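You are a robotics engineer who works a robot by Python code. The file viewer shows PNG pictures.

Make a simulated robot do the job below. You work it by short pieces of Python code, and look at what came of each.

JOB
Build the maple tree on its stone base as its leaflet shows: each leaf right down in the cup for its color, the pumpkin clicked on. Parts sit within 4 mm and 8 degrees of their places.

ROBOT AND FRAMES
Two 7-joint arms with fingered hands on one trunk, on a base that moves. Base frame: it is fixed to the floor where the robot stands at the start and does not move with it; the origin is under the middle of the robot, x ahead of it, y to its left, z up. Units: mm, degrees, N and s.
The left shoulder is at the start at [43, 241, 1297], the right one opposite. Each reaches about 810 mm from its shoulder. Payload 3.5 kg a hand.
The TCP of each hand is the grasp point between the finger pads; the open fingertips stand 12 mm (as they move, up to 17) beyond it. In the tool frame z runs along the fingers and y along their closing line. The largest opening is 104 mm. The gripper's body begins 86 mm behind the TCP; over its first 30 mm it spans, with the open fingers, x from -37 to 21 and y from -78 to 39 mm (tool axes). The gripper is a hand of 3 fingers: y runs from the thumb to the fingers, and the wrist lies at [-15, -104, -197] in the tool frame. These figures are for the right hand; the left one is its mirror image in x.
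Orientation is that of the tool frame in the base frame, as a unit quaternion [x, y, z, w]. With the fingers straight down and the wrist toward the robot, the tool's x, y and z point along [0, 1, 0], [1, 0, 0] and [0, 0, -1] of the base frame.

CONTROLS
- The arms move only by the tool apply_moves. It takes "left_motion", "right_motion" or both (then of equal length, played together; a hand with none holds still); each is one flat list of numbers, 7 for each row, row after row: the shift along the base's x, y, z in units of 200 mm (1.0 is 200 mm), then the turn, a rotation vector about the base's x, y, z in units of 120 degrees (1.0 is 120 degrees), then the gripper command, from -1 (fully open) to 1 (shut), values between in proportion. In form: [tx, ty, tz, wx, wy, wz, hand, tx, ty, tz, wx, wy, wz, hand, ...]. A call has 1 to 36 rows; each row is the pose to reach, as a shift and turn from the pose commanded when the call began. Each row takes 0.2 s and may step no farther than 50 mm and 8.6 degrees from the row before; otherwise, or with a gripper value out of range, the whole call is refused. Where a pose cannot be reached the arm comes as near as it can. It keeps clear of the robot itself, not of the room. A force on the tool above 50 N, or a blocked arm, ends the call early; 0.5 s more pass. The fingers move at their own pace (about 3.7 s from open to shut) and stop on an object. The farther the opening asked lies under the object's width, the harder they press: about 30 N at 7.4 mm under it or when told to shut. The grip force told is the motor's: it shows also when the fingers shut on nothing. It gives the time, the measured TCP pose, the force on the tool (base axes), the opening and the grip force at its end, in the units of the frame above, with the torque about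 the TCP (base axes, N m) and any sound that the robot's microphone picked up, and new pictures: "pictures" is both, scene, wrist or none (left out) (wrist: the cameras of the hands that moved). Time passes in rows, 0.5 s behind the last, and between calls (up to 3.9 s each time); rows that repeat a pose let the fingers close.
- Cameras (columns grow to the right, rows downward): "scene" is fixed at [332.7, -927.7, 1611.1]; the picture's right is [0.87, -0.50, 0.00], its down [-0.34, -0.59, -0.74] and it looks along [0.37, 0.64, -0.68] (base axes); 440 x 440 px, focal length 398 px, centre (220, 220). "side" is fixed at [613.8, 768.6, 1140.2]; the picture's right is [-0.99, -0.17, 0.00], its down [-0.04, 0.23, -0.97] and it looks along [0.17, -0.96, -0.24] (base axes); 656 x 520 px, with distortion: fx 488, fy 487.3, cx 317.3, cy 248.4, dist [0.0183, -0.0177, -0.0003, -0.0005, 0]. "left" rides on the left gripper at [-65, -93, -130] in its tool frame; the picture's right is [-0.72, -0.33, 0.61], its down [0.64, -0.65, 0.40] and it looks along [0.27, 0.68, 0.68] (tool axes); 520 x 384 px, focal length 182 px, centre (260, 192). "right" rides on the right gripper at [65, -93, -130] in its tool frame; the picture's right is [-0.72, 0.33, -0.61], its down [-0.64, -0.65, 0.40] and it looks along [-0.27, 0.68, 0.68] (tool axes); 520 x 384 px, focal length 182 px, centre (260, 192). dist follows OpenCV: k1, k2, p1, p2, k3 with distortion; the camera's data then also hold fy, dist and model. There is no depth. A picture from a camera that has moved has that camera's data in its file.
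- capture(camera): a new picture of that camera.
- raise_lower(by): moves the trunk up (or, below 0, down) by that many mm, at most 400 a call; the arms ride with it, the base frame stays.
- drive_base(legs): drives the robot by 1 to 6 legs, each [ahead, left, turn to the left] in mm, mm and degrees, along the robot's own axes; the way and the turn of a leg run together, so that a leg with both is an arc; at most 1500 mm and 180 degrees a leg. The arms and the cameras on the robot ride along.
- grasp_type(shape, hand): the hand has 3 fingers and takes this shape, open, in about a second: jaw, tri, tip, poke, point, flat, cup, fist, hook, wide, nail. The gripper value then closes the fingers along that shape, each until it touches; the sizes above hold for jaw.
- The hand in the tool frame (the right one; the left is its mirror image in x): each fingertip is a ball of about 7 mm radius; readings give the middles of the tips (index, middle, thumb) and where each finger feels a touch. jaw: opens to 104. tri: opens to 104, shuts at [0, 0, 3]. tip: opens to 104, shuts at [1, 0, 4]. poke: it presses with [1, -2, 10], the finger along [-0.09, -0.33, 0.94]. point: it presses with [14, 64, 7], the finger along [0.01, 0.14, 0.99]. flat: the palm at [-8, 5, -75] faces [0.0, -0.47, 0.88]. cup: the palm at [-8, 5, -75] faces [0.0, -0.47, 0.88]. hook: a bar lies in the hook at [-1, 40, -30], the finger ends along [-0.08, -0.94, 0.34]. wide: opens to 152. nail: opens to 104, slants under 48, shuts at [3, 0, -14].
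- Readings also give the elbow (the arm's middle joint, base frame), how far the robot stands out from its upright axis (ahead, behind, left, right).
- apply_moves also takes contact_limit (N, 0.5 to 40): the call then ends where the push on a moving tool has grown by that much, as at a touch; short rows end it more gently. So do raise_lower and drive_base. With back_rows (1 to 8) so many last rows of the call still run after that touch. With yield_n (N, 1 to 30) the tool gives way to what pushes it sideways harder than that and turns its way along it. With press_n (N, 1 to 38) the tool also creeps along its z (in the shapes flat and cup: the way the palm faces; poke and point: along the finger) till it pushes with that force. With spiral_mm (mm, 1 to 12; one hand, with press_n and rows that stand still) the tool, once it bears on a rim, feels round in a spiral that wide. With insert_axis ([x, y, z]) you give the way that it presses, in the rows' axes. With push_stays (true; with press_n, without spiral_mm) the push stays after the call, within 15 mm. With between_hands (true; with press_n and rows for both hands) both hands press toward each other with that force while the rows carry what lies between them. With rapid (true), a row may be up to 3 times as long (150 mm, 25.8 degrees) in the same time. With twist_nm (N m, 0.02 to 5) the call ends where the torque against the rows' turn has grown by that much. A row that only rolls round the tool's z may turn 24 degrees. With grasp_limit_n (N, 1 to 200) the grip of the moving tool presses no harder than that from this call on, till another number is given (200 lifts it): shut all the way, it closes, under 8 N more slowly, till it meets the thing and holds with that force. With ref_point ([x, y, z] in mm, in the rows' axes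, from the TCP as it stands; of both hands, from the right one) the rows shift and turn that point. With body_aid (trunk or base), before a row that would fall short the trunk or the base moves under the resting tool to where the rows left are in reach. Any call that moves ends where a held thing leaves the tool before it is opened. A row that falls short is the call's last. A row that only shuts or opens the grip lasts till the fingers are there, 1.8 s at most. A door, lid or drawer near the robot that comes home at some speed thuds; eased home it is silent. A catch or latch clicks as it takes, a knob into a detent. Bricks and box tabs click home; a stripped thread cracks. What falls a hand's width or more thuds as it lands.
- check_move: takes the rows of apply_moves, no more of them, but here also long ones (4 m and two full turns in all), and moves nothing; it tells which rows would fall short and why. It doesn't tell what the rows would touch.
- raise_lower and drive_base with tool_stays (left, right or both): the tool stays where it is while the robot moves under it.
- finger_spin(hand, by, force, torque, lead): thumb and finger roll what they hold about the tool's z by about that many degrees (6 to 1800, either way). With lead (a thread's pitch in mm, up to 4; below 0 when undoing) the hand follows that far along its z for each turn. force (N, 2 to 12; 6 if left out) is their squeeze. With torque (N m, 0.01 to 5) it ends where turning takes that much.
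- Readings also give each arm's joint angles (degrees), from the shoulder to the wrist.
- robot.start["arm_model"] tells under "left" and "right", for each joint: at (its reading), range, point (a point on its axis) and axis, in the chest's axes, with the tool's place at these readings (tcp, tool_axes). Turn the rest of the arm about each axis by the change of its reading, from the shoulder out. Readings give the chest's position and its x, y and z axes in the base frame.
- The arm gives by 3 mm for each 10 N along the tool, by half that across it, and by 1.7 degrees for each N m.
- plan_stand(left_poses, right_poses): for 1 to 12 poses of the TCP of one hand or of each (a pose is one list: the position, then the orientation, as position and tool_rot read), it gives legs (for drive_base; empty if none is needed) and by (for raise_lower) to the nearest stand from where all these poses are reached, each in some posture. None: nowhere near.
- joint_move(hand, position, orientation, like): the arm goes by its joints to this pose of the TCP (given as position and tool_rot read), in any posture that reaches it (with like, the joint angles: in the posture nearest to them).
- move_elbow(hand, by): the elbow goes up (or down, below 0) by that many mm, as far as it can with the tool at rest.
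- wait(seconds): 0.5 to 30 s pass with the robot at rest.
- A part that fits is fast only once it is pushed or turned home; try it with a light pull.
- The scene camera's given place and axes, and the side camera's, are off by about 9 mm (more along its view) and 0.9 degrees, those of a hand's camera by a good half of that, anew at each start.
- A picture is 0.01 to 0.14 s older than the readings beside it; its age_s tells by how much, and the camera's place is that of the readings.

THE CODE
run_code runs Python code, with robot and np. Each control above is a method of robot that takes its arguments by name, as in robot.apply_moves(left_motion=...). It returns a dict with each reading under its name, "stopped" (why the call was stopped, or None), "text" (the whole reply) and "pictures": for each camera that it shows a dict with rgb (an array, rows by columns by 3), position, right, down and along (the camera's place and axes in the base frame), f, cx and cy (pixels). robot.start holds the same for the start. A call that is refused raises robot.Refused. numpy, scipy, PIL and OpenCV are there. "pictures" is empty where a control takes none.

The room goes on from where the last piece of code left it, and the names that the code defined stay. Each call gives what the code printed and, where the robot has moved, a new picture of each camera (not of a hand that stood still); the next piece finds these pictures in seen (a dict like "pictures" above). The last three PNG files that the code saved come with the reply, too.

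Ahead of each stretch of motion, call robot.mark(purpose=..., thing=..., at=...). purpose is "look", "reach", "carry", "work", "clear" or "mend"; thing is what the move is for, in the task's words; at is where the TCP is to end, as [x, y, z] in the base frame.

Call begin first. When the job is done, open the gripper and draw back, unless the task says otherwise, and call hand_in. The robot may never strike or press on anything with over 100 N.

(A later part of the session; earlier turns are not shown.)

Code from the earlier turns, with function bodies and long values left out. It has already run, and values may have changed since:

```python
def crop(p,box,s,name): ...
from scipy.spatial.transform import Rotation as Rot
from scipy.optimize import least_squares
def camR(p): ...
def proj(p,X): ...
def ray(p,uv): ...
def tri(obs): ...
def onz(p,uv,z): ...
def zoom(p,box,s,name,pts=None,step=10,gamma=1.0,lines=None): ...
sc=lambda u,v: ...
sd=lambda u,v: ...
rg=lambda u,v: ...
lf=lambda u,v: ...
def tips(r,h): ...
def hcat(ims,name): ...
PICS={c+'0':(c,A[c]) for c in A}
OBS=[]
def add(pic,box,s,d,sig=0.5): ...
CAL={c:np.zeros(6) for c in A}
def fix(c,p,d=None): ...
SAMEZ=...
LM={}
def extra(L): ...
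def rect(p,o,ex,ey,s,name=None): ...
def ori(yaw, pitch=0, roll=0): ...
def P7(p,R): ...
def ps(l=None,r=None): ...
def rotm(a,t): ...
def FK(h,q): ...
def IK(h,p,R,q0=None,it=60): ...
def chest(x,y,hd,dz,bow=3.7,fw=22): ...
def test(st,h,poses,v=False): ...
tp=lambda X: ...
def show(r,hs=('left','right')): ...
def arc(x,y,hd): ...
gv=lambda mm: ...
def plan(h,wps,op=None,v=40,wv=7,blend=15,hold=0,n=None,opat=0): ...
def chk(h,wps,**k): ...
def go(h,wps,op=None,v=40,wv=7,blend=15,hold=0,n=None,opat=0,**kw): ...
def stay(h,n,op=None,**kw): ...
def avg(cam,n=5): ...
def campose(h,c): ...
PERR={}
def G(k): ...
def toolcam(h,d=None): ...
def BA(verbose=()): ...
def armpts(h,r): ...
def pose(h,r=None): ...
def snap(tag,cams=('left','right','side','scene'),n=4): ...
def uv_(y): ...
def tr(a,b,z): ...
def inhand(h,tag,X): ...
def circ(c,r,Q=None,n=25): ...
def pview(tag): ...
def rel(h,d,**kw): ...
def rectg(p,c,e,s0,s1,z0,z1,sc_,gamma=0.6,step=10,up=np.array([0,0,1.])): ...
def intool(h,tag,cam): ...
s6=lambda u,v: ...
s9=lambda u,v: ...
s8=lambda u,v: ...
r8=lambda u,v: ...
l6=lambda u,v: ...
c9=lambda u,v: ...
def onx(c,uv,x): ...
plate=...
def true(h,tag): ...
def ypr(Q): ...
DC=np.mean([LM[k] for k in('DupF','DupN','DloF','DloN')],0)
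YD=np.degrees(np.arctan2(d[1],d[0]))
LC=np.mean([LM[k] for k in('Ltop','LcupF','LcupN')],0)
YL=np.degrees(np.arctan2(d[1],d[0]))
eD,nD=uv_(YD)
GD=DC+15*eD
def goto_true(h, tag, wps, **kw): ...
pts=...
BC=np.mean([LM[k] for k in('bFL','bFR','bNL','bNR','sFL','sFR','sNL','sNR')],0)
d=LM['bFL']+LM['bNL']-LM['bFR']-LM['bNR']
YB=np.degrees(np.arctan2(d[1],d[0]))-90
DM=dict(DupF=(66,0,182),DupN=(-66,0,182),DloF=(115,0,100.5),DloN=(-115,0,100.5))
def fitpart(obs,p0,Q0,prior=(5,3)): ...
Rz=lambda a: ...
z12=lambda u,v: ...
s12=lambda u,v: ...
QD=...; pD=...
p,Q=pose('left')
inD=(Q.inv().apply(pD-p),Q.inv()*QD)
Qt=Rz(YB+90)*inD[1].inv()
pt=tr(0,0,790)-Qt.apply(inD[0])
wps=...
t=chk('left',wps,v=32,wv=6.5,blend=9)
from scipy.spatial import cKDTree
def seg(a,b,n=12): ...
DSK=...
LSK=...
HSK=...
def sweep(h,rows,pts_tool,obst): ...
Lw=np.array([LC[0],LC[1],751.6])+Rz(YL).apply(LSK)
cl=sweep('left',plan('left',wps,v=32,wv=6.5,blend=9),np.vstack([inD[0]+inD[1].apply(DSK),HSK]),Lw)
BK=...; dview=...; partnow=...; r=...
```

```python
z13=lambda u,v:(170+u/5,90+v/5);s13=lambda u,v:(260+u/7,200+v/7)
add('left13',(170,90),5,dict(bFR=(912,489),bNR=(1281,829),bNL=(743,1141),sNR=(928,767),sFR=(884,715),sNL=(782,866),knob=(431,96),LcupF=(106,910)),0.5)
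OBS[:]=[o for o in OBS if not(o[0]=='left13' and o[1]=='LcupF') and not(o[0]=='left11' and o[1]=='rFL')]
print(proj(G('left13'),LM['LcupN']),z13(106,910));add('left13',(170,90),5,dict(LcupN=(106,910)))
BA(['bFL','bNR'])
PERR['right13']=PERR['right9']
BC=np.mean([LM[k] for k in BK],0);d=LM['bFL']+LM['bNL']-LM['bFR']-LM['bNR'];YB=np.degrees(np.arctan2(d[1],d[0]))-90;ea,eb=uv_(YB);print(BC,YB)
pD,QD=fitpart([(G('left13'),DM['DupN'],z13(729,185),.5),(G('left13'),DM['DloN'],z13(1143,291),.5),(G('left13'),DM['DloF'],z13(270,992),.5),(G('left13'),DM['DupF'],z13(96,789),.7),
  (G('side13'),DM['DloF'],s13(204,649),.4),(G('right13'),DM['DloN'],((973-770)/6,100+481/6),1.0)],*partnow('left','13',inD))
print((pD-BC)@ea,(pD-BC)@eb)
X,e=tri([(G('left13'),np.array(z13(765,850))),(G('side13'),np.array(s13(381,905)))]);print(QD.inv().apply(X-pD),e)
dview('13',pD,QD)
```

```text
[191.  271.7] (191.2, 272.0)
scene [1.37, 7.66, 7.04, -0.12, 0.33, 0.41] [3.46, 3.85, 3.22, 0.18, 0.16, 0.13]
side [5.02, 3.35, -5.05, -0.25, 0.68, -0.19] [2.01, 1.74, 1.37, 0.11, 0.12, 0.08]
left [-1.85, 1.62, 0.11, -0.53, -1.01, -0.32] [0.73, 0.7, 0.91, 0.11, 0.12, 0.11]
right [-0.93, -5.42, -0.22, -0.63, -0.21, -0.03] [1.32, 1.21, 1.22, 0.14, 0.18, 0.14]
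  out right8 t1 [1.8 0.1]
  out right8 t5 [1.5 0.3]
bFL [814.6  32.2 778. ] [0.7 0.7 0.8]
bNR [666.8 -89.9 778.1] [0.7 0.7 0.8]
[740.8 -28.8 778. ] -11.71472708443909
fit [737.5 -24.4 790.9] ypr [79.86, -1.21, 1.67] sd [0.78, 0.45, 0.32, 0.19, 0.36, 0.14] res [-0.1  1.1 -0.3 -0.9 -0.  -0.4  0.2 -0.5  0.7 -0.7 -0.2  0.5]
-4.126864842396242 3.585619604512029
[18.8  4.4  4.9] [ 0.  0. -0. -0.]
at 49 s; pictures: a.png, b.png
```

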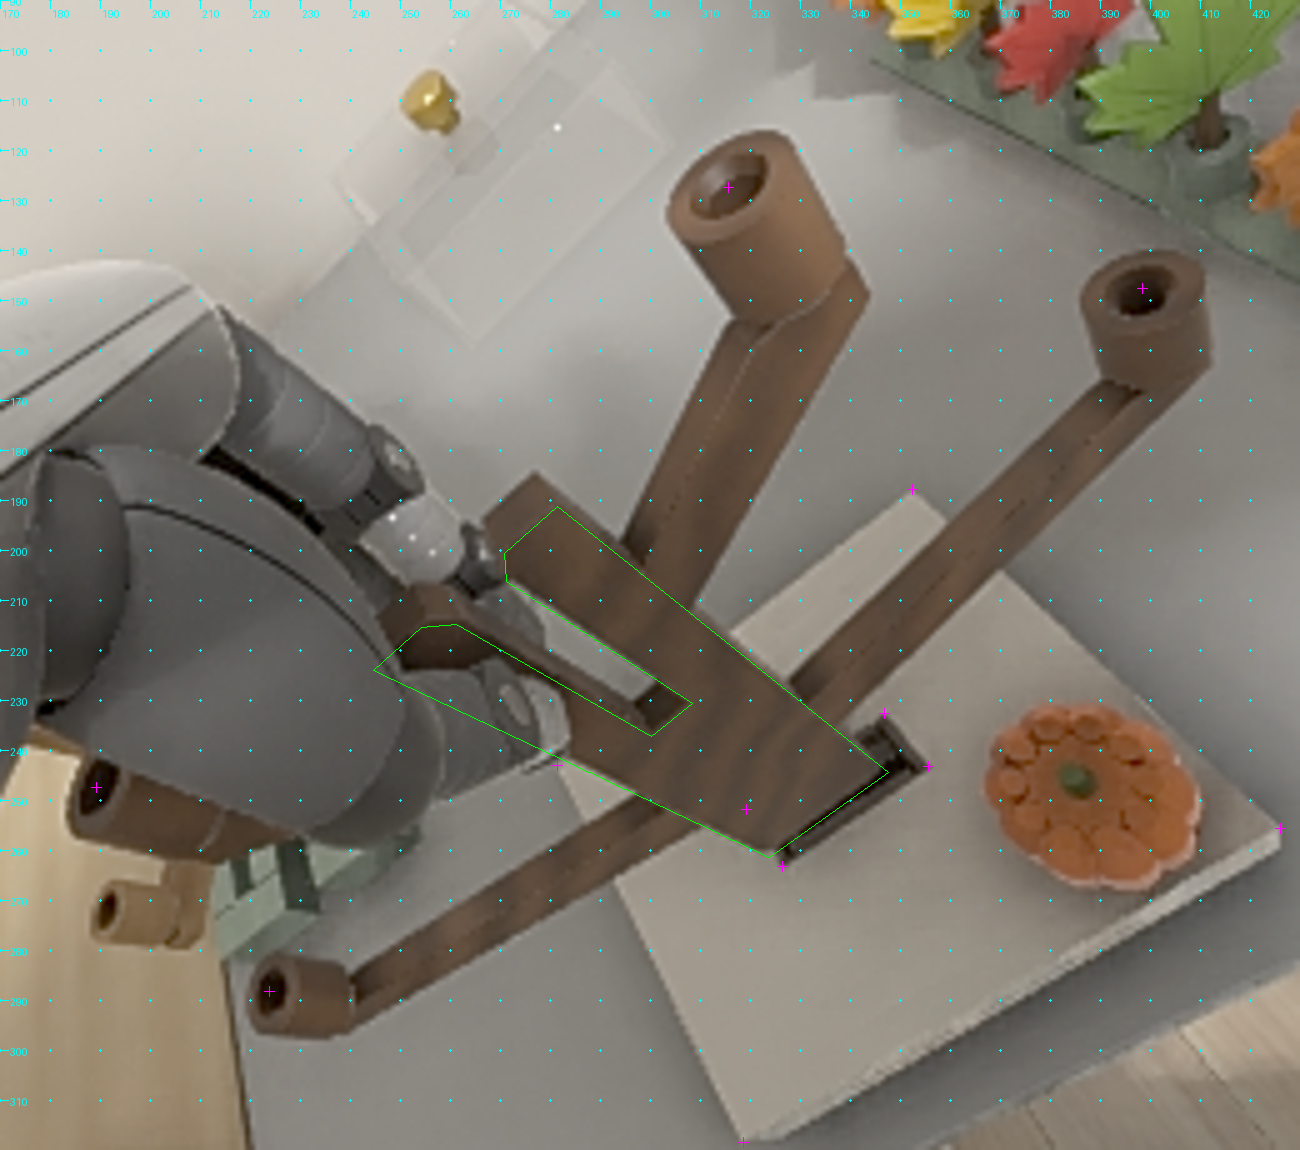

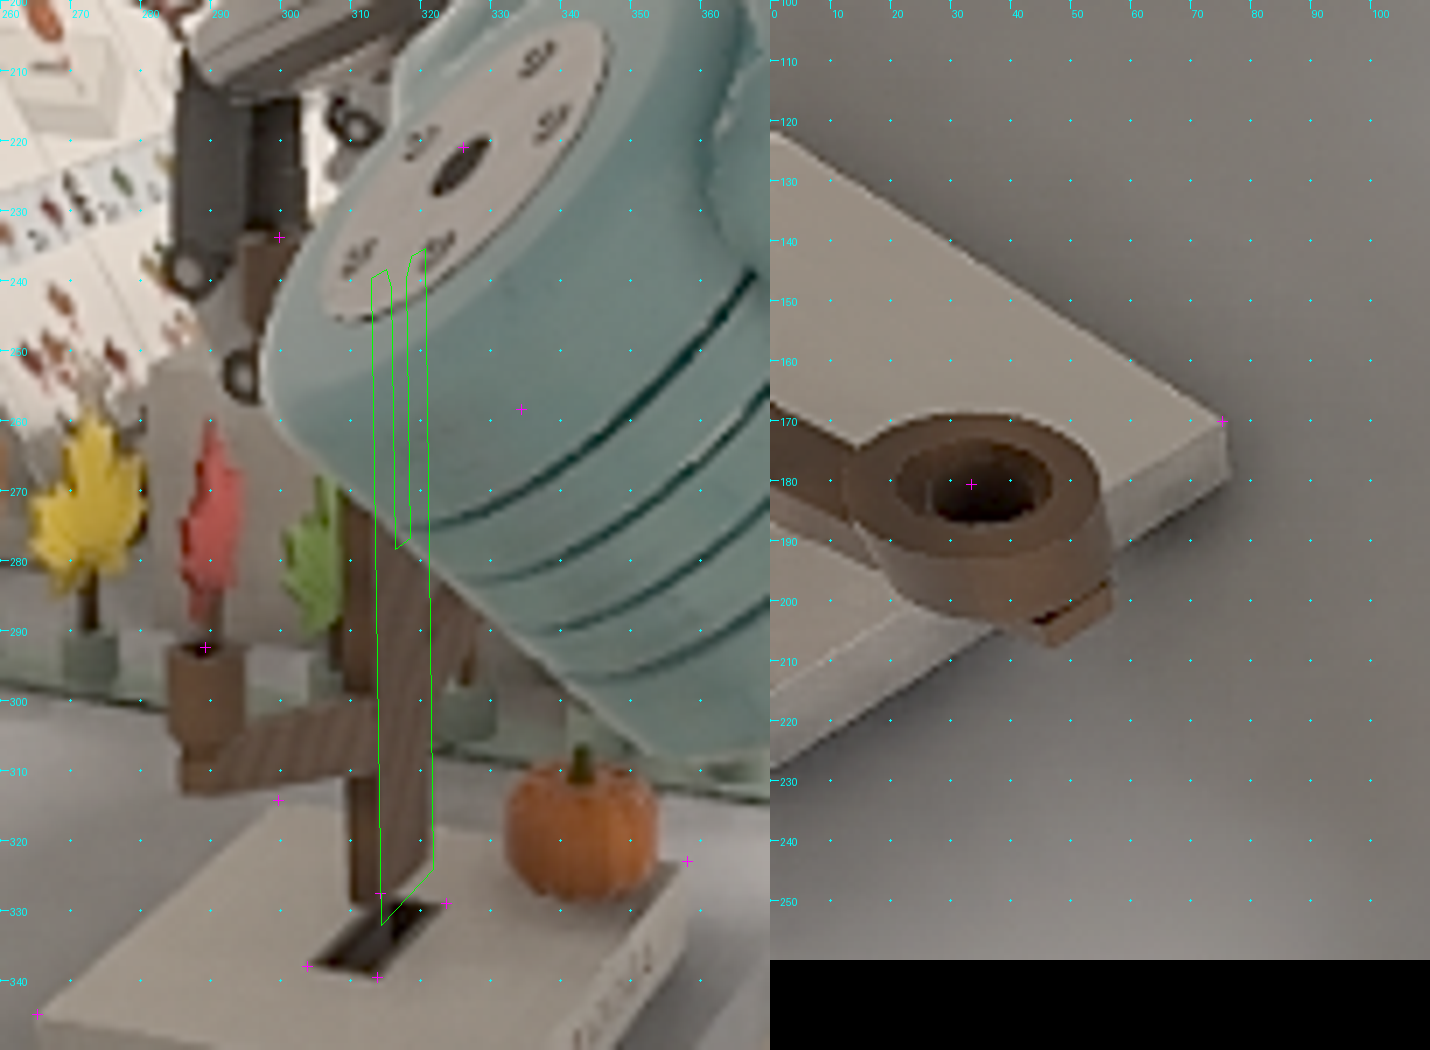

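```python
p,Q=true('left','13');inD=(Q.inv().apply(pD-p),Q.inv()*QD)
Qt=Rz(YB+90)*inD[1].inv();pt=tr(0,0.3,778)-Qt.apply(inD[0]);print(pt,ypr(Qt))
robot.mark(purpose='carry',thing='dark trunk of the maple tree',at=(pt-[0,0,26]).tolist())
r=goto_true('left','13',[(pt,Qt)],v=8)
r=rel('left',[0,0,-32],v=4,contact_limit=7)
snap('14')
dview('14',*partnow('left','14',inD));print(partnow('left','14',inD)[0])
```

```text
[745.6 -14.6 913.1] [-14.8  -1.7  -1. ]
t 50.1 stopped: None | base [307.2, 82.2, -12.9] chest [349.5, 71.3, 1217.8]
left [743.6, -14.7, 912.8] ypr [-14.5  -1.7  -0.9] F [0.0, -0.7, 0.3] M [-0.08, -0.03, 0.03] open 1.9 grip 29.8 
  tips [[-4.6, 7.1, 4.1], [9.3, 6.3, 3.8], [-0.1, -10.3, 2.9]] q [50.1, 12.0, -64.9, 113.2, 10.2, -102.6, 67.1] elbow [639.5, 291.2, 1005.9]
   left_touch : [[-5.7, 4.1, 3.9], [8.3, 2.1, 4.6], [-1.0, -5.7, 3.7]]
   left joints allow a turn about the tool's z of : [230.0, -20.0]
t 52.5 stopped: stopped in row 10 (left hand): the force on the tool changed by as much as was asked; the commanded pose now lies on the row's line, as far along as the tool got | base [307.2, 82.2, -12.9] chest [349.2, 71.6, 1217.8]
left [745.3, -16.5, 888.5] ypr [-14.5  -2.   -1.1] F [-0.3, 1.2, 2.0] M [0.02, 0.0, -0.02] open 1.6 grip 30.3 
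  tips [[-6.0, 7.8, 3.6], [12.0, 7.3, 3.7], [-0.1, -10.3, 2.9]] q [47.8, 12.8, -66.2, 111.0, 7.9, -98.4, 67.5] elbow [631.5, 298.9, 999.0]
   left_touch : [[-5.6, 4.5, 3.2], [10.9, 1.3, 4.6], [-1.3, -6.6, 2.9]]
   left joints allow a turn about the tool's z of : [230.0, -30.0]
   stopped in row 10 (left hand) : the force on the tool changed by as much as was asked; the commanded pose now lies on the row's line, as far along as the tool got
left settled [747.  -14.2 889. ] [-14.5  -1.8  -1. ] spread [0. 0. 0.]
right settled [ 737.7 -295.3  925.5] [-12.9   0.1  -0.1] spread [0. 0. 0.]
[742.7 -28.2 753.9]
at 53 s; pictures: scene, left, side, a.png, b.png
```

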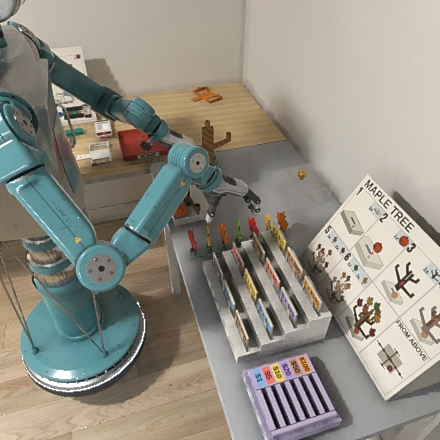

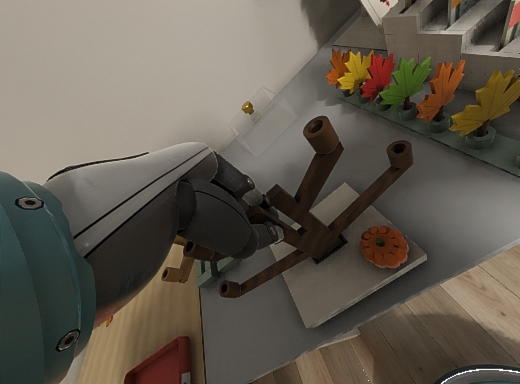

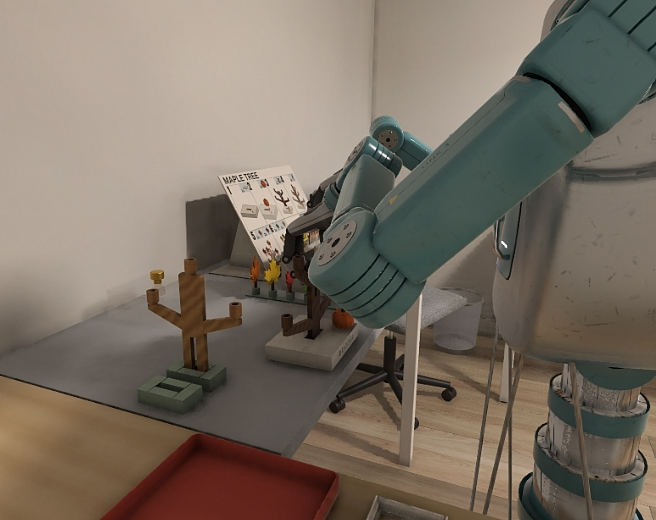

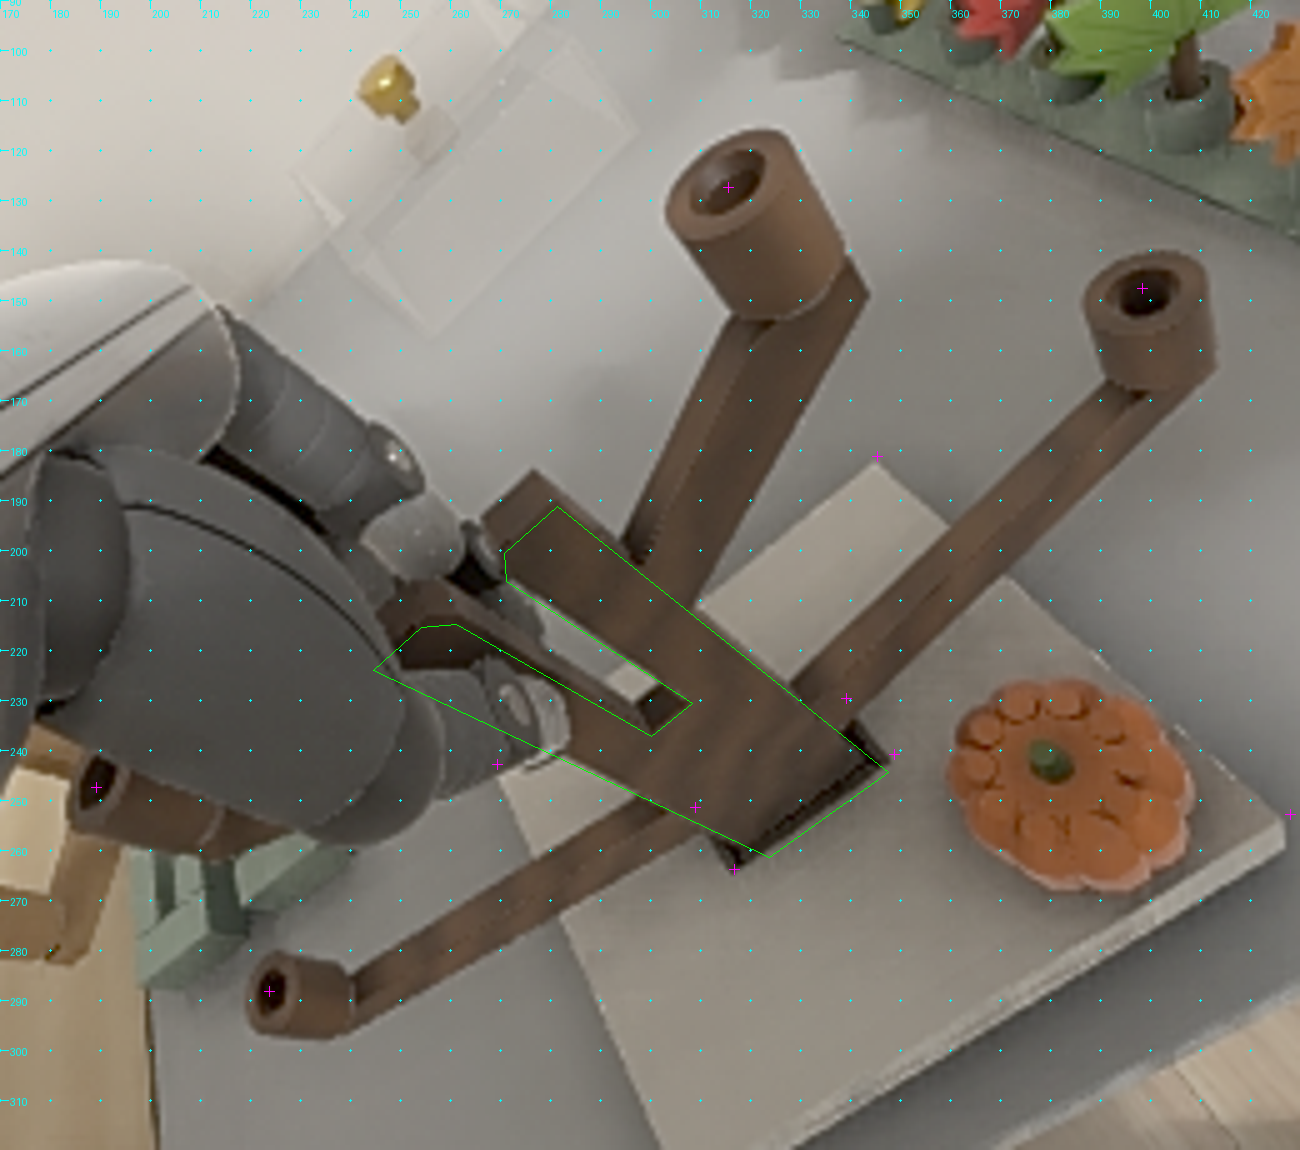

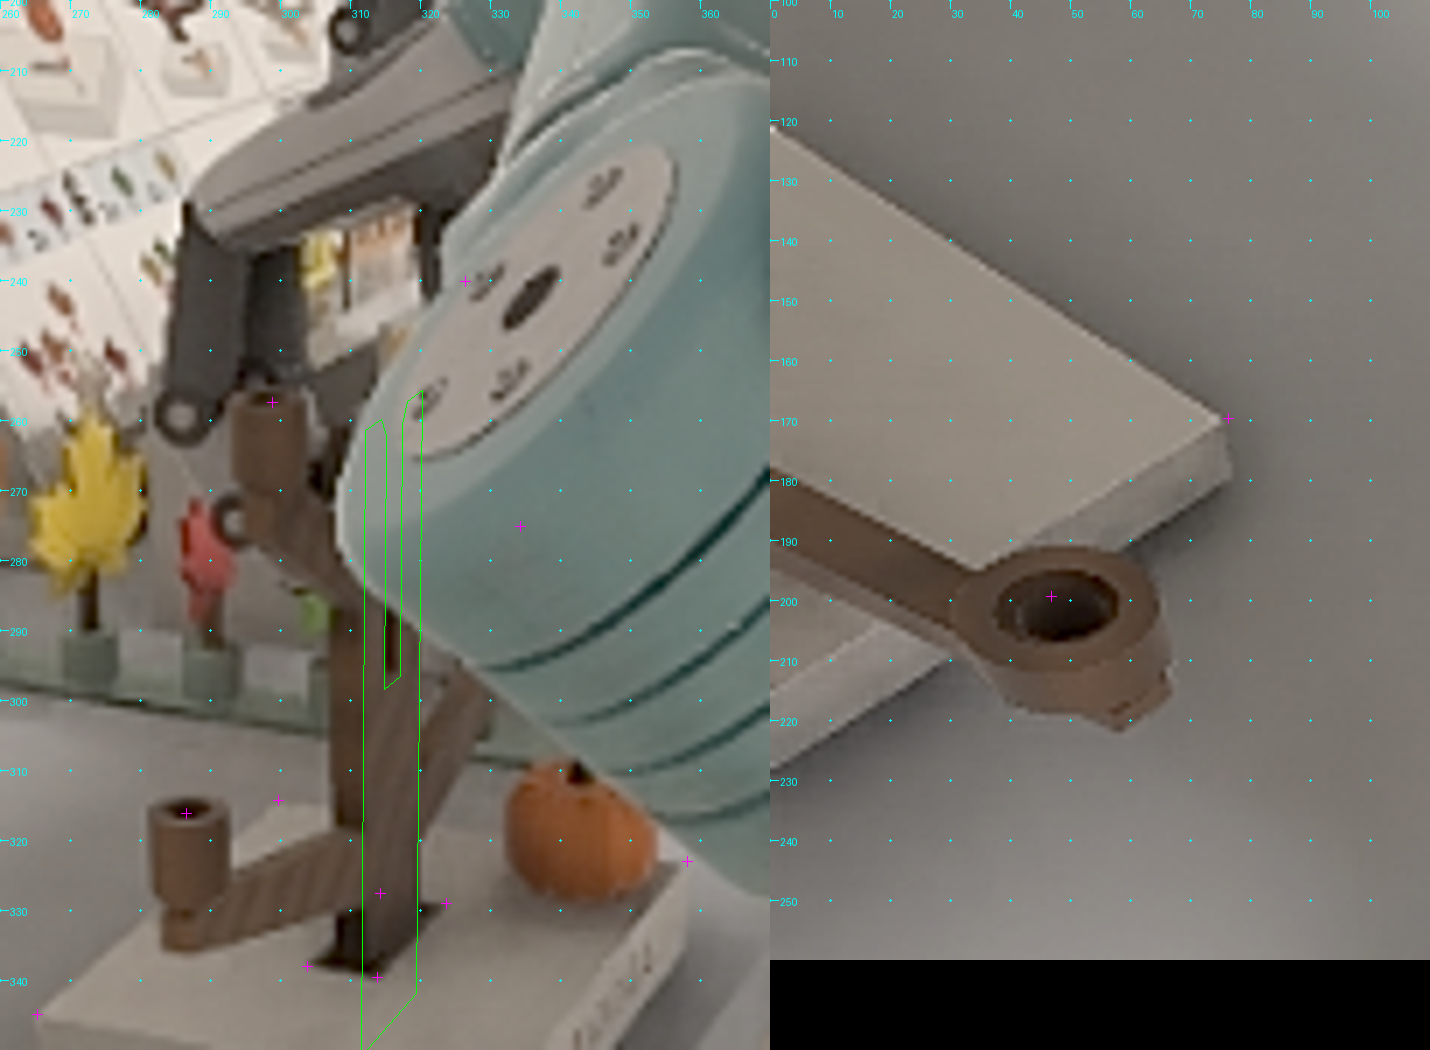

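```python
robot.mark(purpose='work',thing='dark trunk of the maple tree',at=[746,-15,887])
r=stay('left',6,press_n=14,insert_axis=[0,0,-1])
snap('15',('left','side','right'))
hcat([zoom(G('side14'),(275,300,330,350),12,None,gamma=0.6,step=5),zoom(G('side15'),(275,300,330,350),12,None,gamma=0.6,step=5)],'a.png')
```

```text
t 54.2 stopped: None | base [307.2, 82.2, -12.9] chest [347.9, 72.8, 1217.5]
left [745.7, -17.6, 884.8] ypr [-14.4  -2.3  -1.5] F [-1.3, -2.5, 10.9] M [-0.1, 0.08, -0.09] open 3.1 grip 30.0 
  tips [[-6.2, 1.1, 1.4], [10.0, 9.9, 3.3], [-2.2, -8.1, 1.2]] q [47.1, 12.9, -66.4, 110.6, 7.1, -97.1, 67.8] elbow [629.0, 294.4, 997.9]
   left_mean force : [-1.01, -1.0, 8.35]
   left_touch : [[-5.4, 3.0, 0.5], [9.5, 4.5, 3.8], [-0.2, -3.0, 1.6]]
   right_mean force : [0.09, -0.02, 0.18]
   left joints allow a turn about the tool's z of : [230.0, -30.0]
left settled [746.1 -16.7 885.1] [-14.6  -2.2  -1.5] spread [0. 0. 0.]
right settled [ 737.  -295.5  924.9] [-13.1  -0.    0.1] spread [0. 0. 0.]
at 54 s; pictures: scene, left, side, a.png
```

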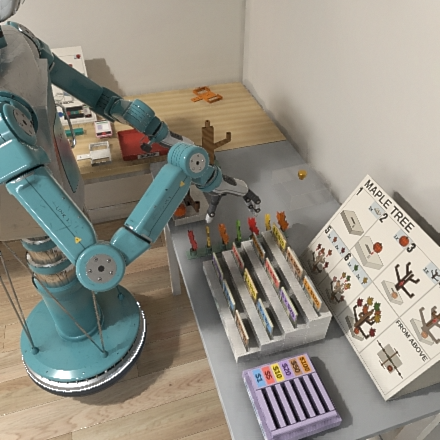

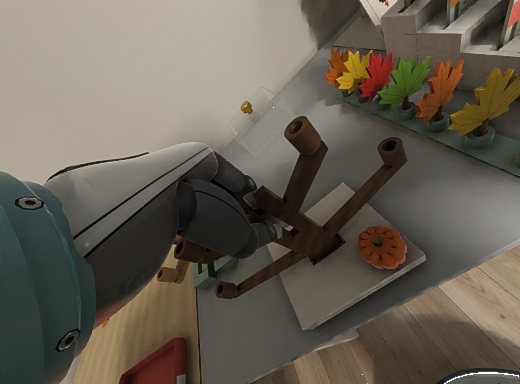

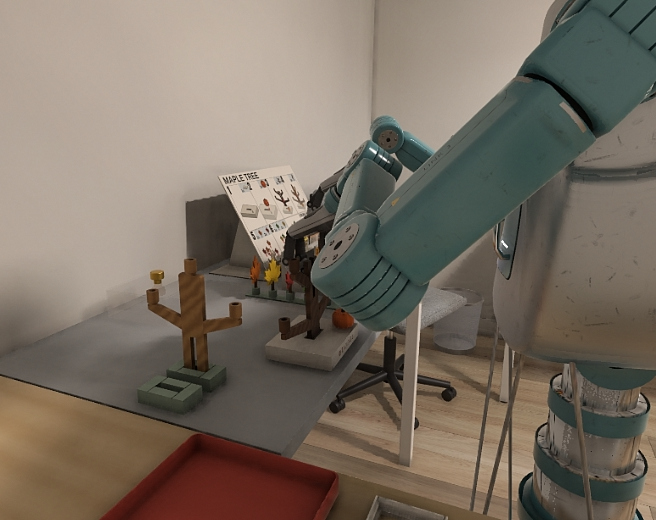

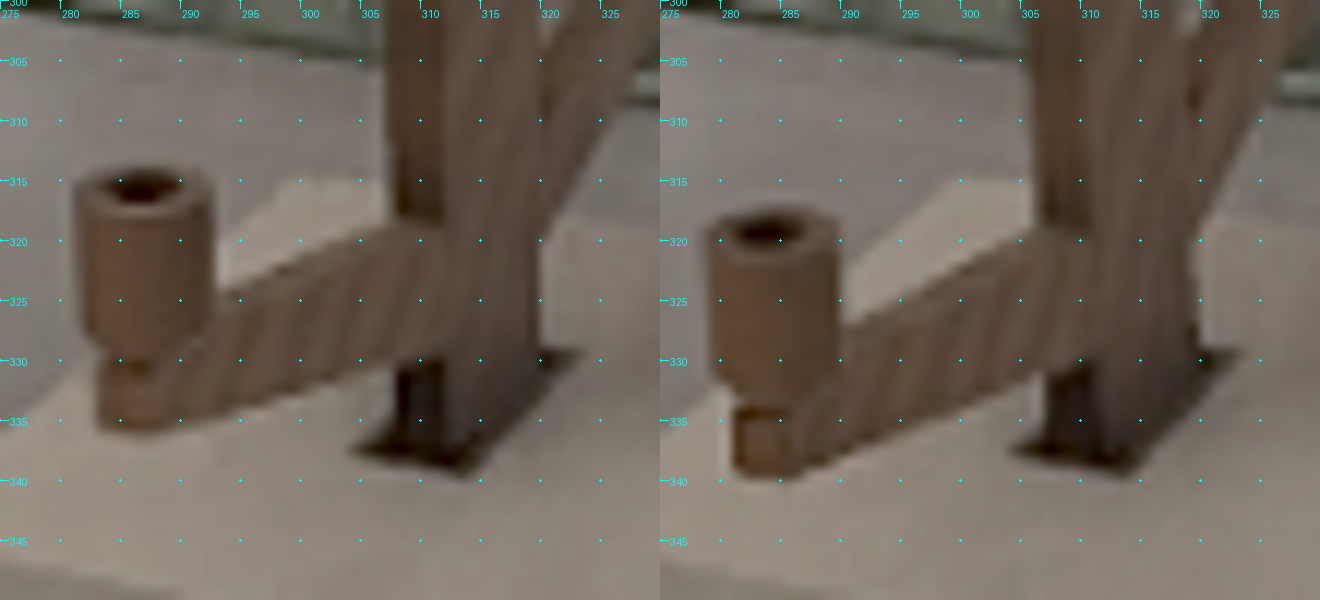

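```python
YG=-14
GL=LM['Ltop']-ori(YG).apply([2.0,-1.5,0]);GL[2]=940.5
robot.mark(purpose='clear',thing='dark trunk of the maple tree',at=[746,-15,985])
r=stay('left',1,op=36)
p,Q=pose('left')
wps=[(np.array([745,-14,990]),ori(YG)),(GL+[0,0,60],ori(YG)),(GL+[0,0,32],None)]
t=chk('left',wps);print(t)
if t.startswith('every'):
    robot.mark(purpose='reach',thing='light trunk of the maple tree',at=GL.tolist())
    r=go('left',wps,blend=12,v=35)
snap('16')
pts=np.vstack([inhand('left','16',r['left_fingertips'])]+[LM[k] for k in BK+('Ltop','LcupF','LcupN')]+[tr(0,0,753.9)+Rz(YB+90).apply(list(DM.values()))])
zoom(G('left16'),(220,150,520,384),4.5,'a.png',pts=pts,gamma=0.6)
hcat([zoom(G('side16'),(140,200,360,380),4.5,None,pts=pts,gamma=0.6),zoom(G('right16'),(0,130,90,240),5,None,pts=pts,gamma=0.6)],'b.png')
```

```text
t 56.5 stopped: None | base [307.2, 82.2, -12.9] chest [346.9, 72.1, 1218.1]
left [745.8, -19.3, 884.4] ypr [-14.8  -2.3  -1.7] F [0.0, -0.1, -0.7] M [0.0, 0.0, 0.0] open 37.0 grip 0.1 
  tips [[-5.0, 27.1, 4.3], [10.9, 26.3, 3.5], [-0.1, -26.1, 2.4]] q [47.1, 13.0, -66.3, 110.9, 7.3, -97.0, 67.6] elbow [628.6, 296.2, 994.4]
   left_mean force : [-0.7, -0.1, 0.12]
   right_mean force : [0.15, 0.4, -0.05]
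   left joints allow a turn about the tool's z of : [230.0, -30.0]
every row is in reach
left fingertips at the last pose, as now bent (base frame): [[925.0, 108.0, 961.0], [930.0, 124.0, 962.0], [877.0, 126.0, 963.0]]
t 59.7 stopped: None | base [307.2, 82.2, -12.9] chest [346.9, 72.0, 1218.3]
left [902.0, 119.5, 964.3] ypr [-14.    0.3   0.5] F [-0.1, 0.4, -0.4] M [0.03, -0.02, 0.0] open 36.4 grip 0.1 
  tips [[-5.7, 25.0, 3.2], [10.9, 26.3, 3.5], [-0.1, -26.1, 2.4]] q [62.8, 33.4, -53.6, 101.0, 35.1, -86.1, 49.0] elbow [675.7, 395.5, 1082.8]
   left joints allow a turn about the tool's z of : [120.0, -120.0]
left settled [904.2 121.8 965.7] [-13.9   0.4   0.6] spread [0. 0. 0.]
right settled [ 738.6 -295.8  924.5] [-12.9   0.    0. ] spread [0. 0. 0.]
at 60 s; pictures: scene, left, side, a.png, b.png
```

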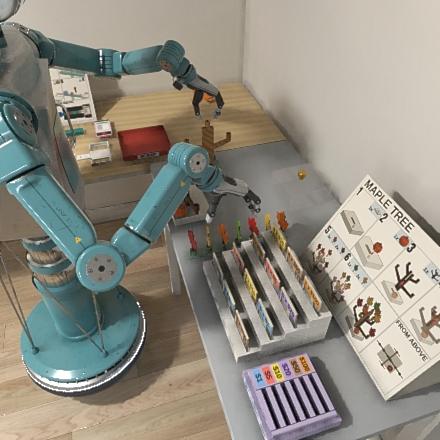

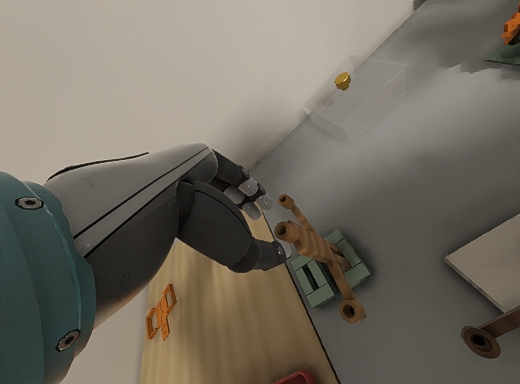

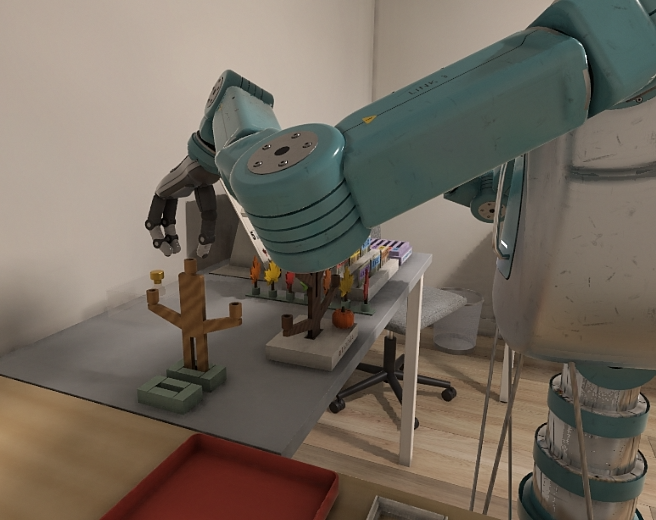

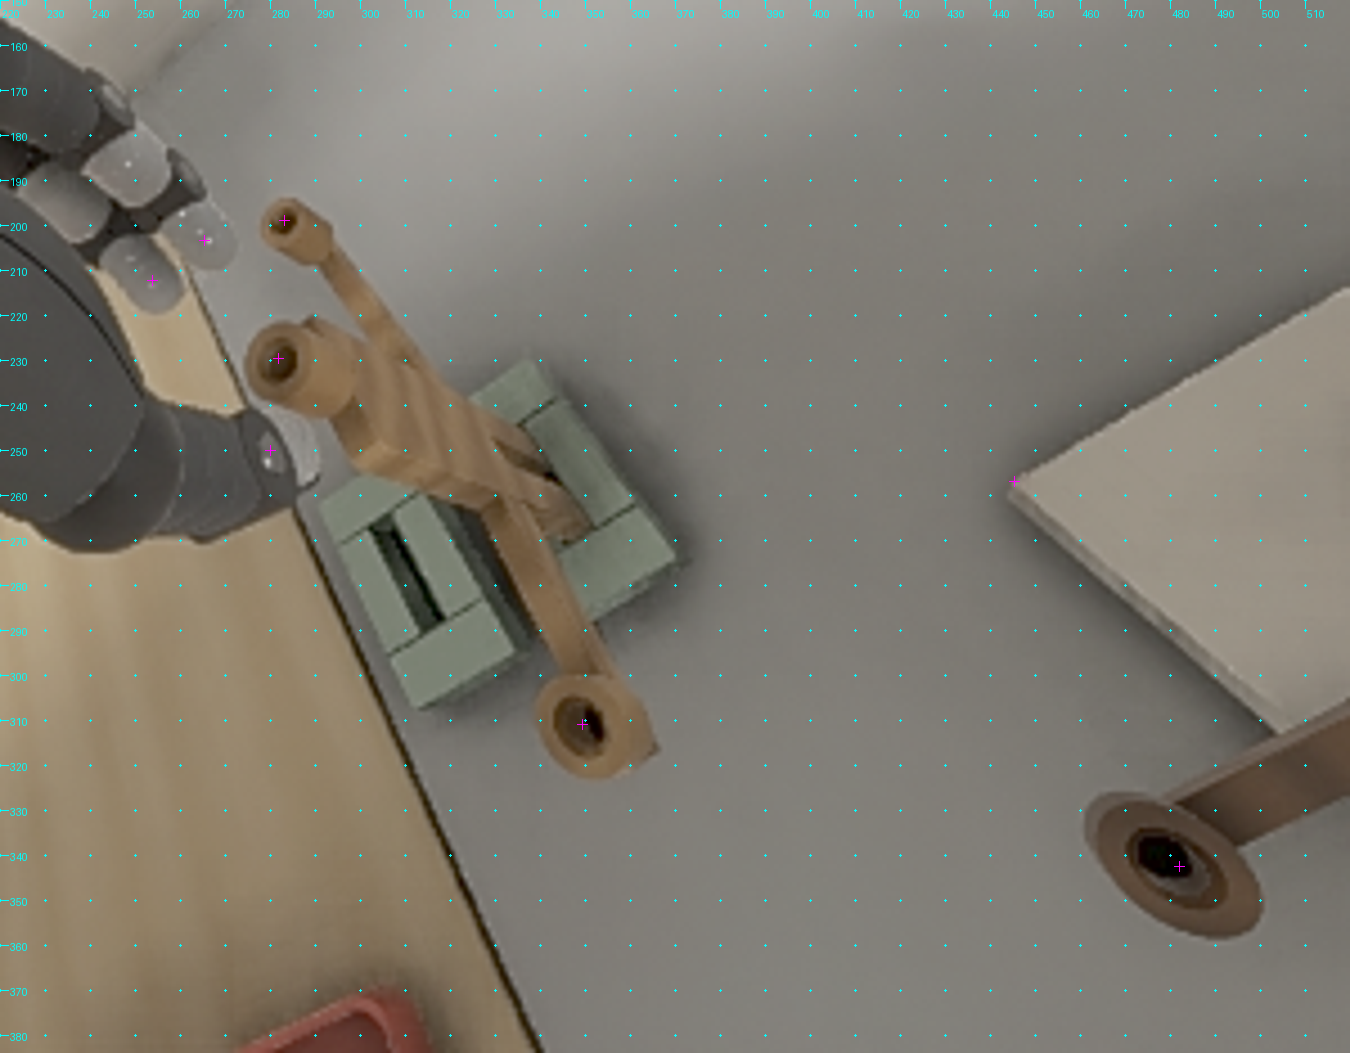

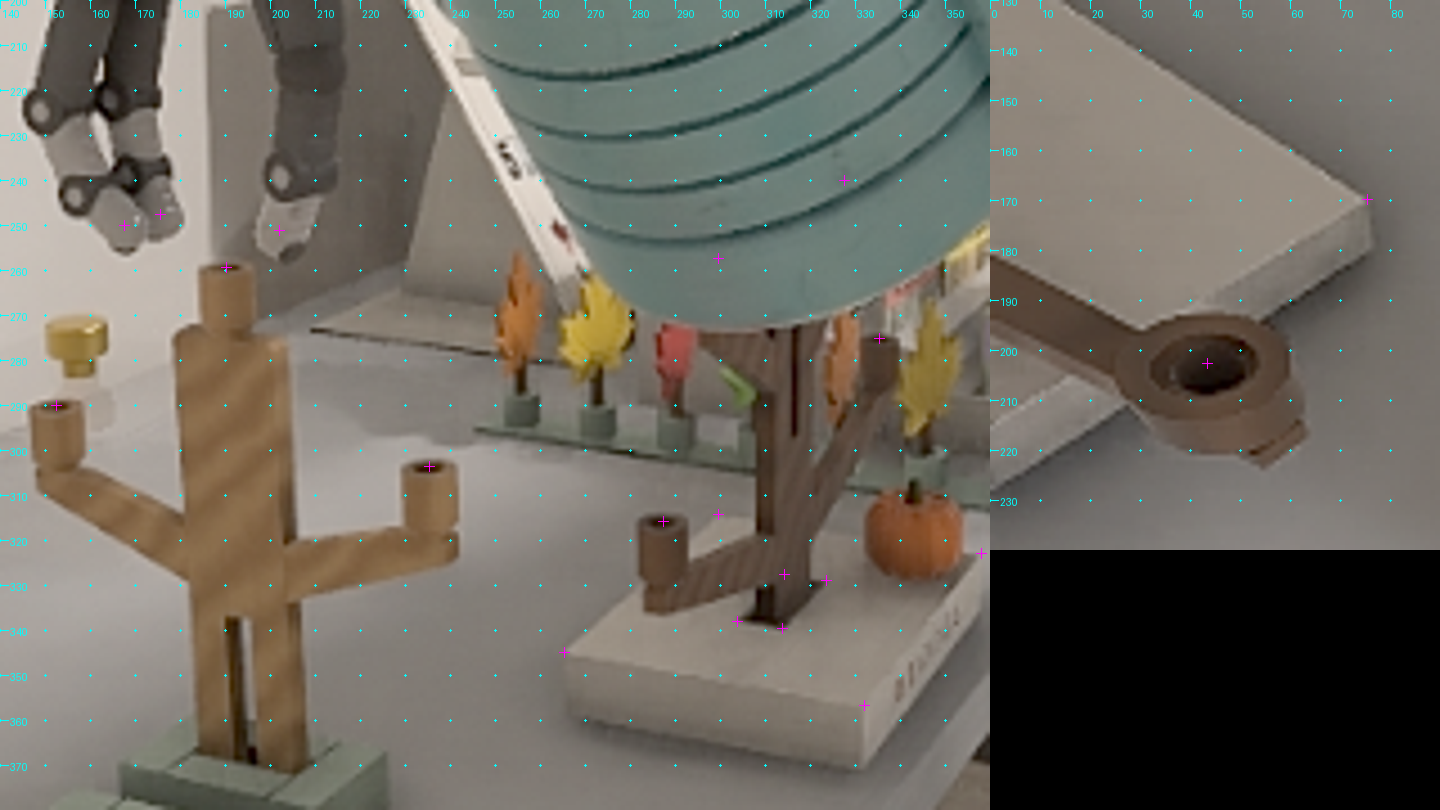

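```python
add('left16',(220,150),4.5,dict(Ltop=(277,362),LcupF=(283,221),LcupN=(579,723),bFL=(1015,484),tDL=(1174,865)),0.5)
add('side16',(140,200),4.5,dict(tDL=(663,523),LcupF=(57,407)),0.4)
add('right16',(0,0),1,dict(tDR=((1202-990)/5,130+365/5),bFR=((1366-990)/5,130+201/5)),0.6)
add('side16',(140,200),4.5,dict(tDR=(880,341)),0.6)
SAMEZ.append(['tDL','tDR'])
def localize(k):
    # fit only this picture's own pose error against the known landmarks
    ob=[o for o in OBS if o[0]==k and o[1] in LM];c,p=PICS[k]
    f=lambda x:np.concatenate([(proj(fix(c,p,CAL[c]+x),LM[o[1]])-o[2])/o[3] for o in ob]+[x/np.array([.8,.8,.8,.1,.1,.1])])
    s=least_squares(f,np.zeros(6));PERR[k]=s.x;print(k,np.round(s.x,2).tolist(),s.fun[:-6])
BA(['Ltop','LcupF','LcupN','tDL','tDR'])
p,Q=true('left','16');print(p,ypr(Q))
GL=LM['Ltop']-ori(YG).apply([2.0,-1.5,0]);GL[2]=941
robot.mark(purpose='reach',thing='light trunk of the maple tree',at=GL.tolist())
r=goto_true('left','16',[(GL,ori(YG))],v=12)
if r['stopped'] is None and 'left_touch' not in r:
    r=stay('left',1,op=0,grasp_limit_n=30)
snap('17',('left','side','scene'))
pts=np.vstack([inhand('left','17',r['left_fingertips'])]+[LM[k] for k in BK+('Ltop','LcupF','LcupN','tDL')])
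hcat([zoom(G('left17'),(220,170,380,340),5,None,pts=pts,gamma=0.6),zoom(G('side17'),(135,220,255,380),5,None,pts=pts,gamma=0.6)],'a.png')
```

```text
scene [1.33, 7.65, 7.09, -0.12, 0.33, 0.41] [3.45, 3.81, 3.2, 0.17, 0.15, 0.13]
side [4.76, 3.54, -5.28, -0.24, 0.7, -0.2] [1.84, 1.66, 1.31, 0.1, 0.11, 0.08]
left [-1.73, 1.63, 0.01, -0.54, -1.03, -0.32] [0.69, 0.67, 0.85, 0.1, 0.11, 0.1]
right [-0.91, -5.47, -0.26, -0.63, -0.22, -0.03] [1.29, 1.14, 1.17, 0.14, 0.18, 0.13]
  out right8 t1 [1.8 0.1]
  out right8 t5 [1.5 0.4]
Ltop [901.1 119.6 947.7] [0.7 0.8 0.9]
LcupF [974.1 101.7 889.6] [0.8 0.8 0.8]
LcupN [828.8 136.7 889.7] [0.7 0.7 0.8]
tDL [764.4  83.9 853.9] [0.7 0.8 0.9]
tDR [ 717.3 -140.8  853.8] [0.9 1.  1. ]
[904.1 121.6 965.7] [-13.9   0.4   0.6]
t 61.0 stopped: None | base [307.2, 82.2, -12.9] chest [346.9, 72.1, 1218.3]
left [901.0, 115.0, 939.9] ypr [-14.   -0.2   0.3] F [0.0, -0.2, 1.0] M [-0.02, 0.03, 0.0] open 36.4 grip 0.0 
  tips [[-5.7, 25.0, 3.2], [10.9, 26.3, 3.5], [-0.1, -26.1, 2.4]] q [60.0, 33.0, -54.6, 100.4, 32.4, -83.1, 50.1] elbow [672.7, 393.8, 1072.2]
   left joints allow a turn about the tool's z of : [120.0, -120.0]
t 62.9 stopped: None | base [307.2, 82.2, -12.9] chest [347.0, 72.1, 1218.3]
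left [901.2, 115.3, 940.0] ypr [-14.   -0.3   0.4] F [1.0, -0.1, 0.7] M [0.04, -0.05, 0.03] open 4.8 grip 30.0 
  tips [[-6.5, -1.5, 1.5], [9.3, 14.2, 5.1], [0.1, -8.9, 2.4]] q [60.0, 33.0, -54.7, 100.5, 32.2, -83.1, 50.1] elbow [674.9, 394.4, 1068.1]
   left_mean force : [0.18, 0.01, 0.0]
   left_touch : [None, [9.0, 9.6, 4.6], [0.0, -4.8, 2.2]]
   right_mean force : [-0.22, 0.07, -0.05]
   left joints allow a turn about the tool's z of : [120.0, -120.0]
left settled [901.  116.2 940. ] [-13.9  -0.2   0.4] spread [0. 0. 0.]
at 63 s; pictures: scene, left, side, a.png
```

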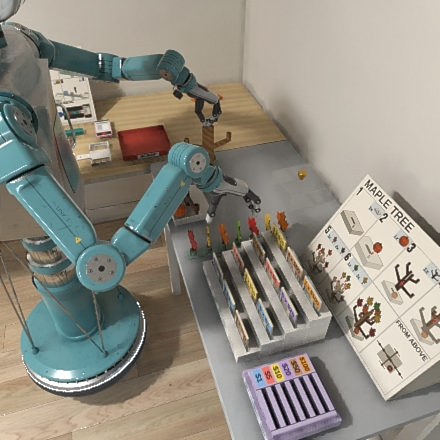

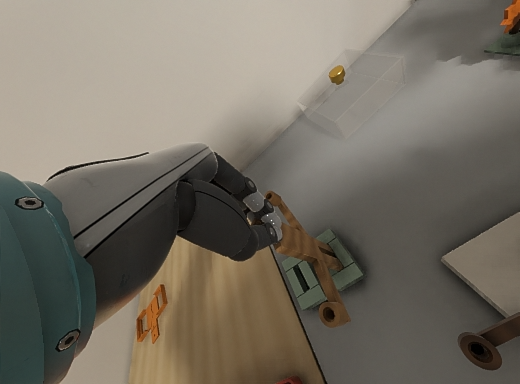

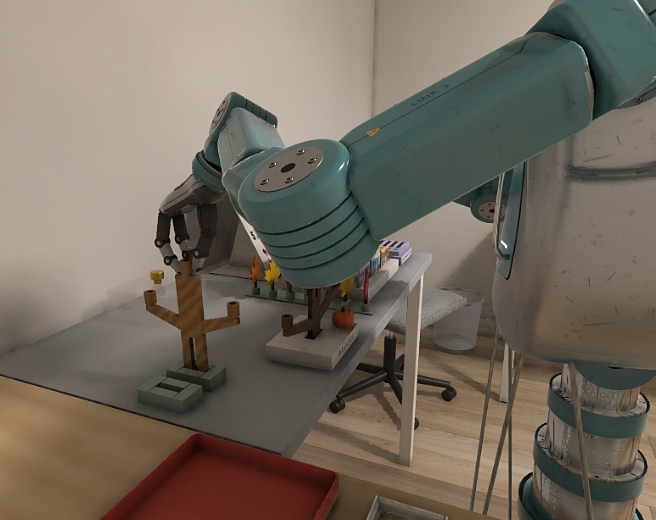

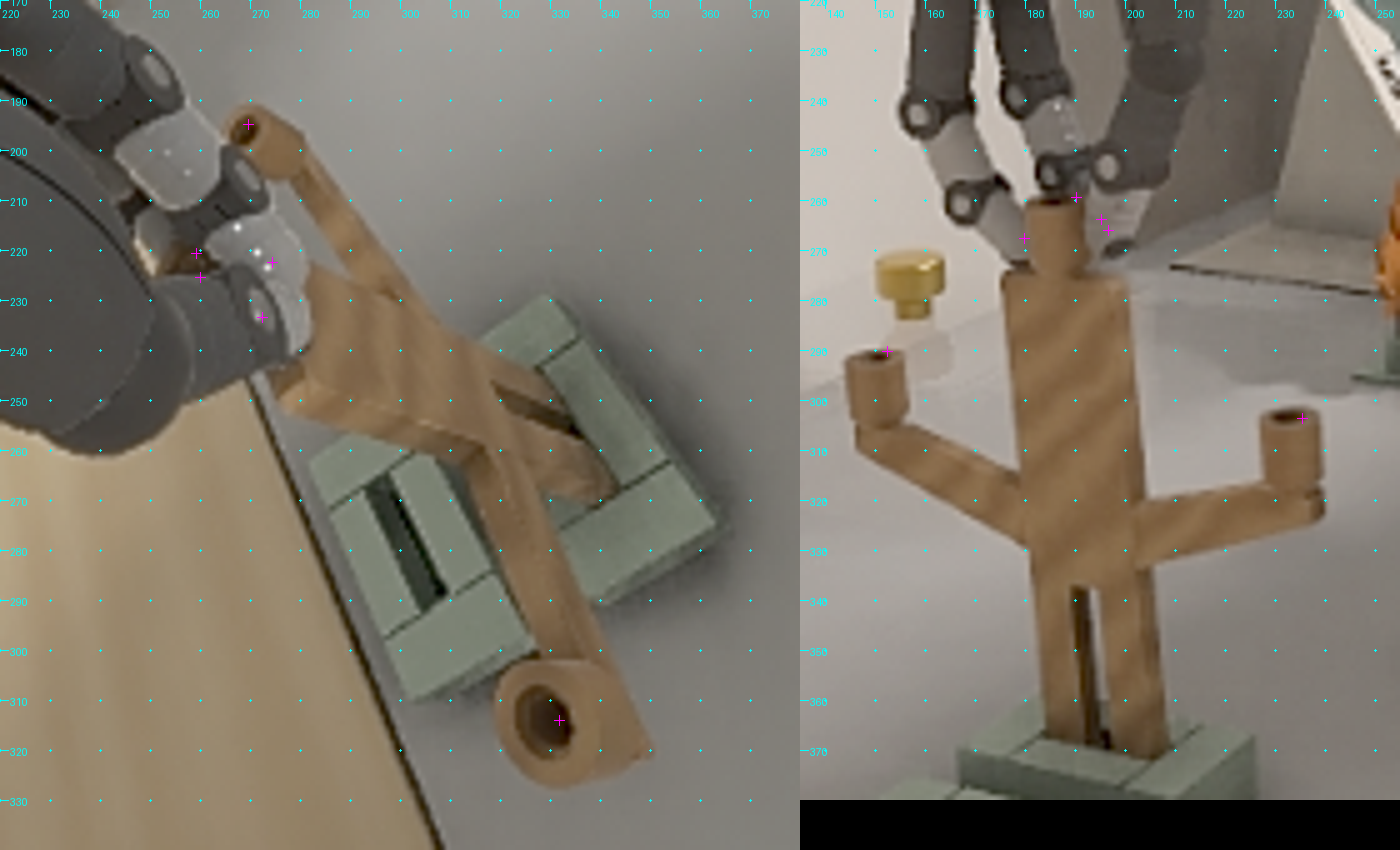

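```python
LC=np.mean([LM[k] for k in('Ltop','LcupF','LcupN')],0);d=LM['LcupF']-LM['LcupN'];YL=np.degrees(np.arctan2(d[1],d[0]));eL,nL=uv_(YL)
GL=LC-4*eL-1.2*nL;GL[2]=907;QG=ori(YL-90-1.4)
top=GL.copy();top[2]=950
wps=[(top,ori(-30)),(top,QG),(GL,QG)]
t=chk('left',wps,v=25,blend=6);print(t)
if t.startswith('every'):
    robot.mark(purpose='mend',thing='light trunk of the maple tree',at=GL.tolist())
    r=stay('left',1,op=38)
    snap('18',('left',))
    r=go('left',wps,v=25,blend=6)
    snap('19',('left','side','scene'))
    pts=np.vstack([inhand('left','19',r['left_fingertips'])]+[LM[k] for k in BK+('Ltop','LcupF','LcupN','tDL')])
    hcat([zoom(G('left19'),(180,130,390,300),4,None,pts=pts,gamma=0.6,lines=[plate(LC,eL,nL,1,dark=False)]),zoom(G('side19'),(135,220,255,380),5,None,pts=pts,gamma=0.6)],'a.png')
    p,Q=pose('left');print((p-LC)@eL,(p-LC)@nL,p[2])
```

```text
every row is in reach
left fingertips at the last pose, as now bent (base frame): [[891.0, 122.0, 907.0], [902.0, 103.0, 903.0], [898.0, 127.0, 906.0]]
t 64.6 stopped: None | base [307.2, 82.2, -12.9] chest [346.9, 72.1, 1218.3]
left [901.0, 115.1, 940.0] ypr [-14.   -0.2   0.3] F [-0.2, 0.5, 0.7] M [-0.03, -0.02, -0.01] open 39.0 grip 0.1 
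  tips [[-5.9, 25.1, 3.4], [12.0, 25.5, 4.0], [0.6, -26.0, 2.5]] q [60.0, 33.0, -54.6, 100.4, 32.4, -83.1, 50.1] elbow [669.7, 394.3, 1071.5]
   left_mean force : [0.3, 0.07, 0.07]
   right_mean force : [-0.27, 0.03, 0.05]
   left joints allow a turn about the tool's z of : [120.0, -120.0]
left settled [900.8 115.9 940. ] [-13.9  -0.1   0.3] spread [0. 0. 0.]
t 68.5 stopped: None | base [307.2, 82.2, -12.9] chest [346.9, 72.1, 1218.3]
left [897.0, 117.4, 909.0] ypr [-105.1   -0.1   -0.1] F [-0.4, 0.7, -0.3] M [0.03, -0.02, 0.0] open 39.2 grip 0.1 
  tips [[-5.8, 25.4, 4.0], [12.0, 25.5, 4.0], [0.6, -26.0, 2.5]] q [68.2, 25.9, -52.0, 57.6, 90.5, -82.8, -71.4] elbow [698.4, 352.7, 1098.0]
   left joints allow a turn about the tool's z of : [30.0, -210.0]
left settled [897.3 120.2 908.3] [-105.1    0.2   -0.1] spread [0. 0. 0.]
-3.925749836488212 -1.4973000525655522 908.6372951189602
at 69 s; pictures: scene, left, side, a.png
```

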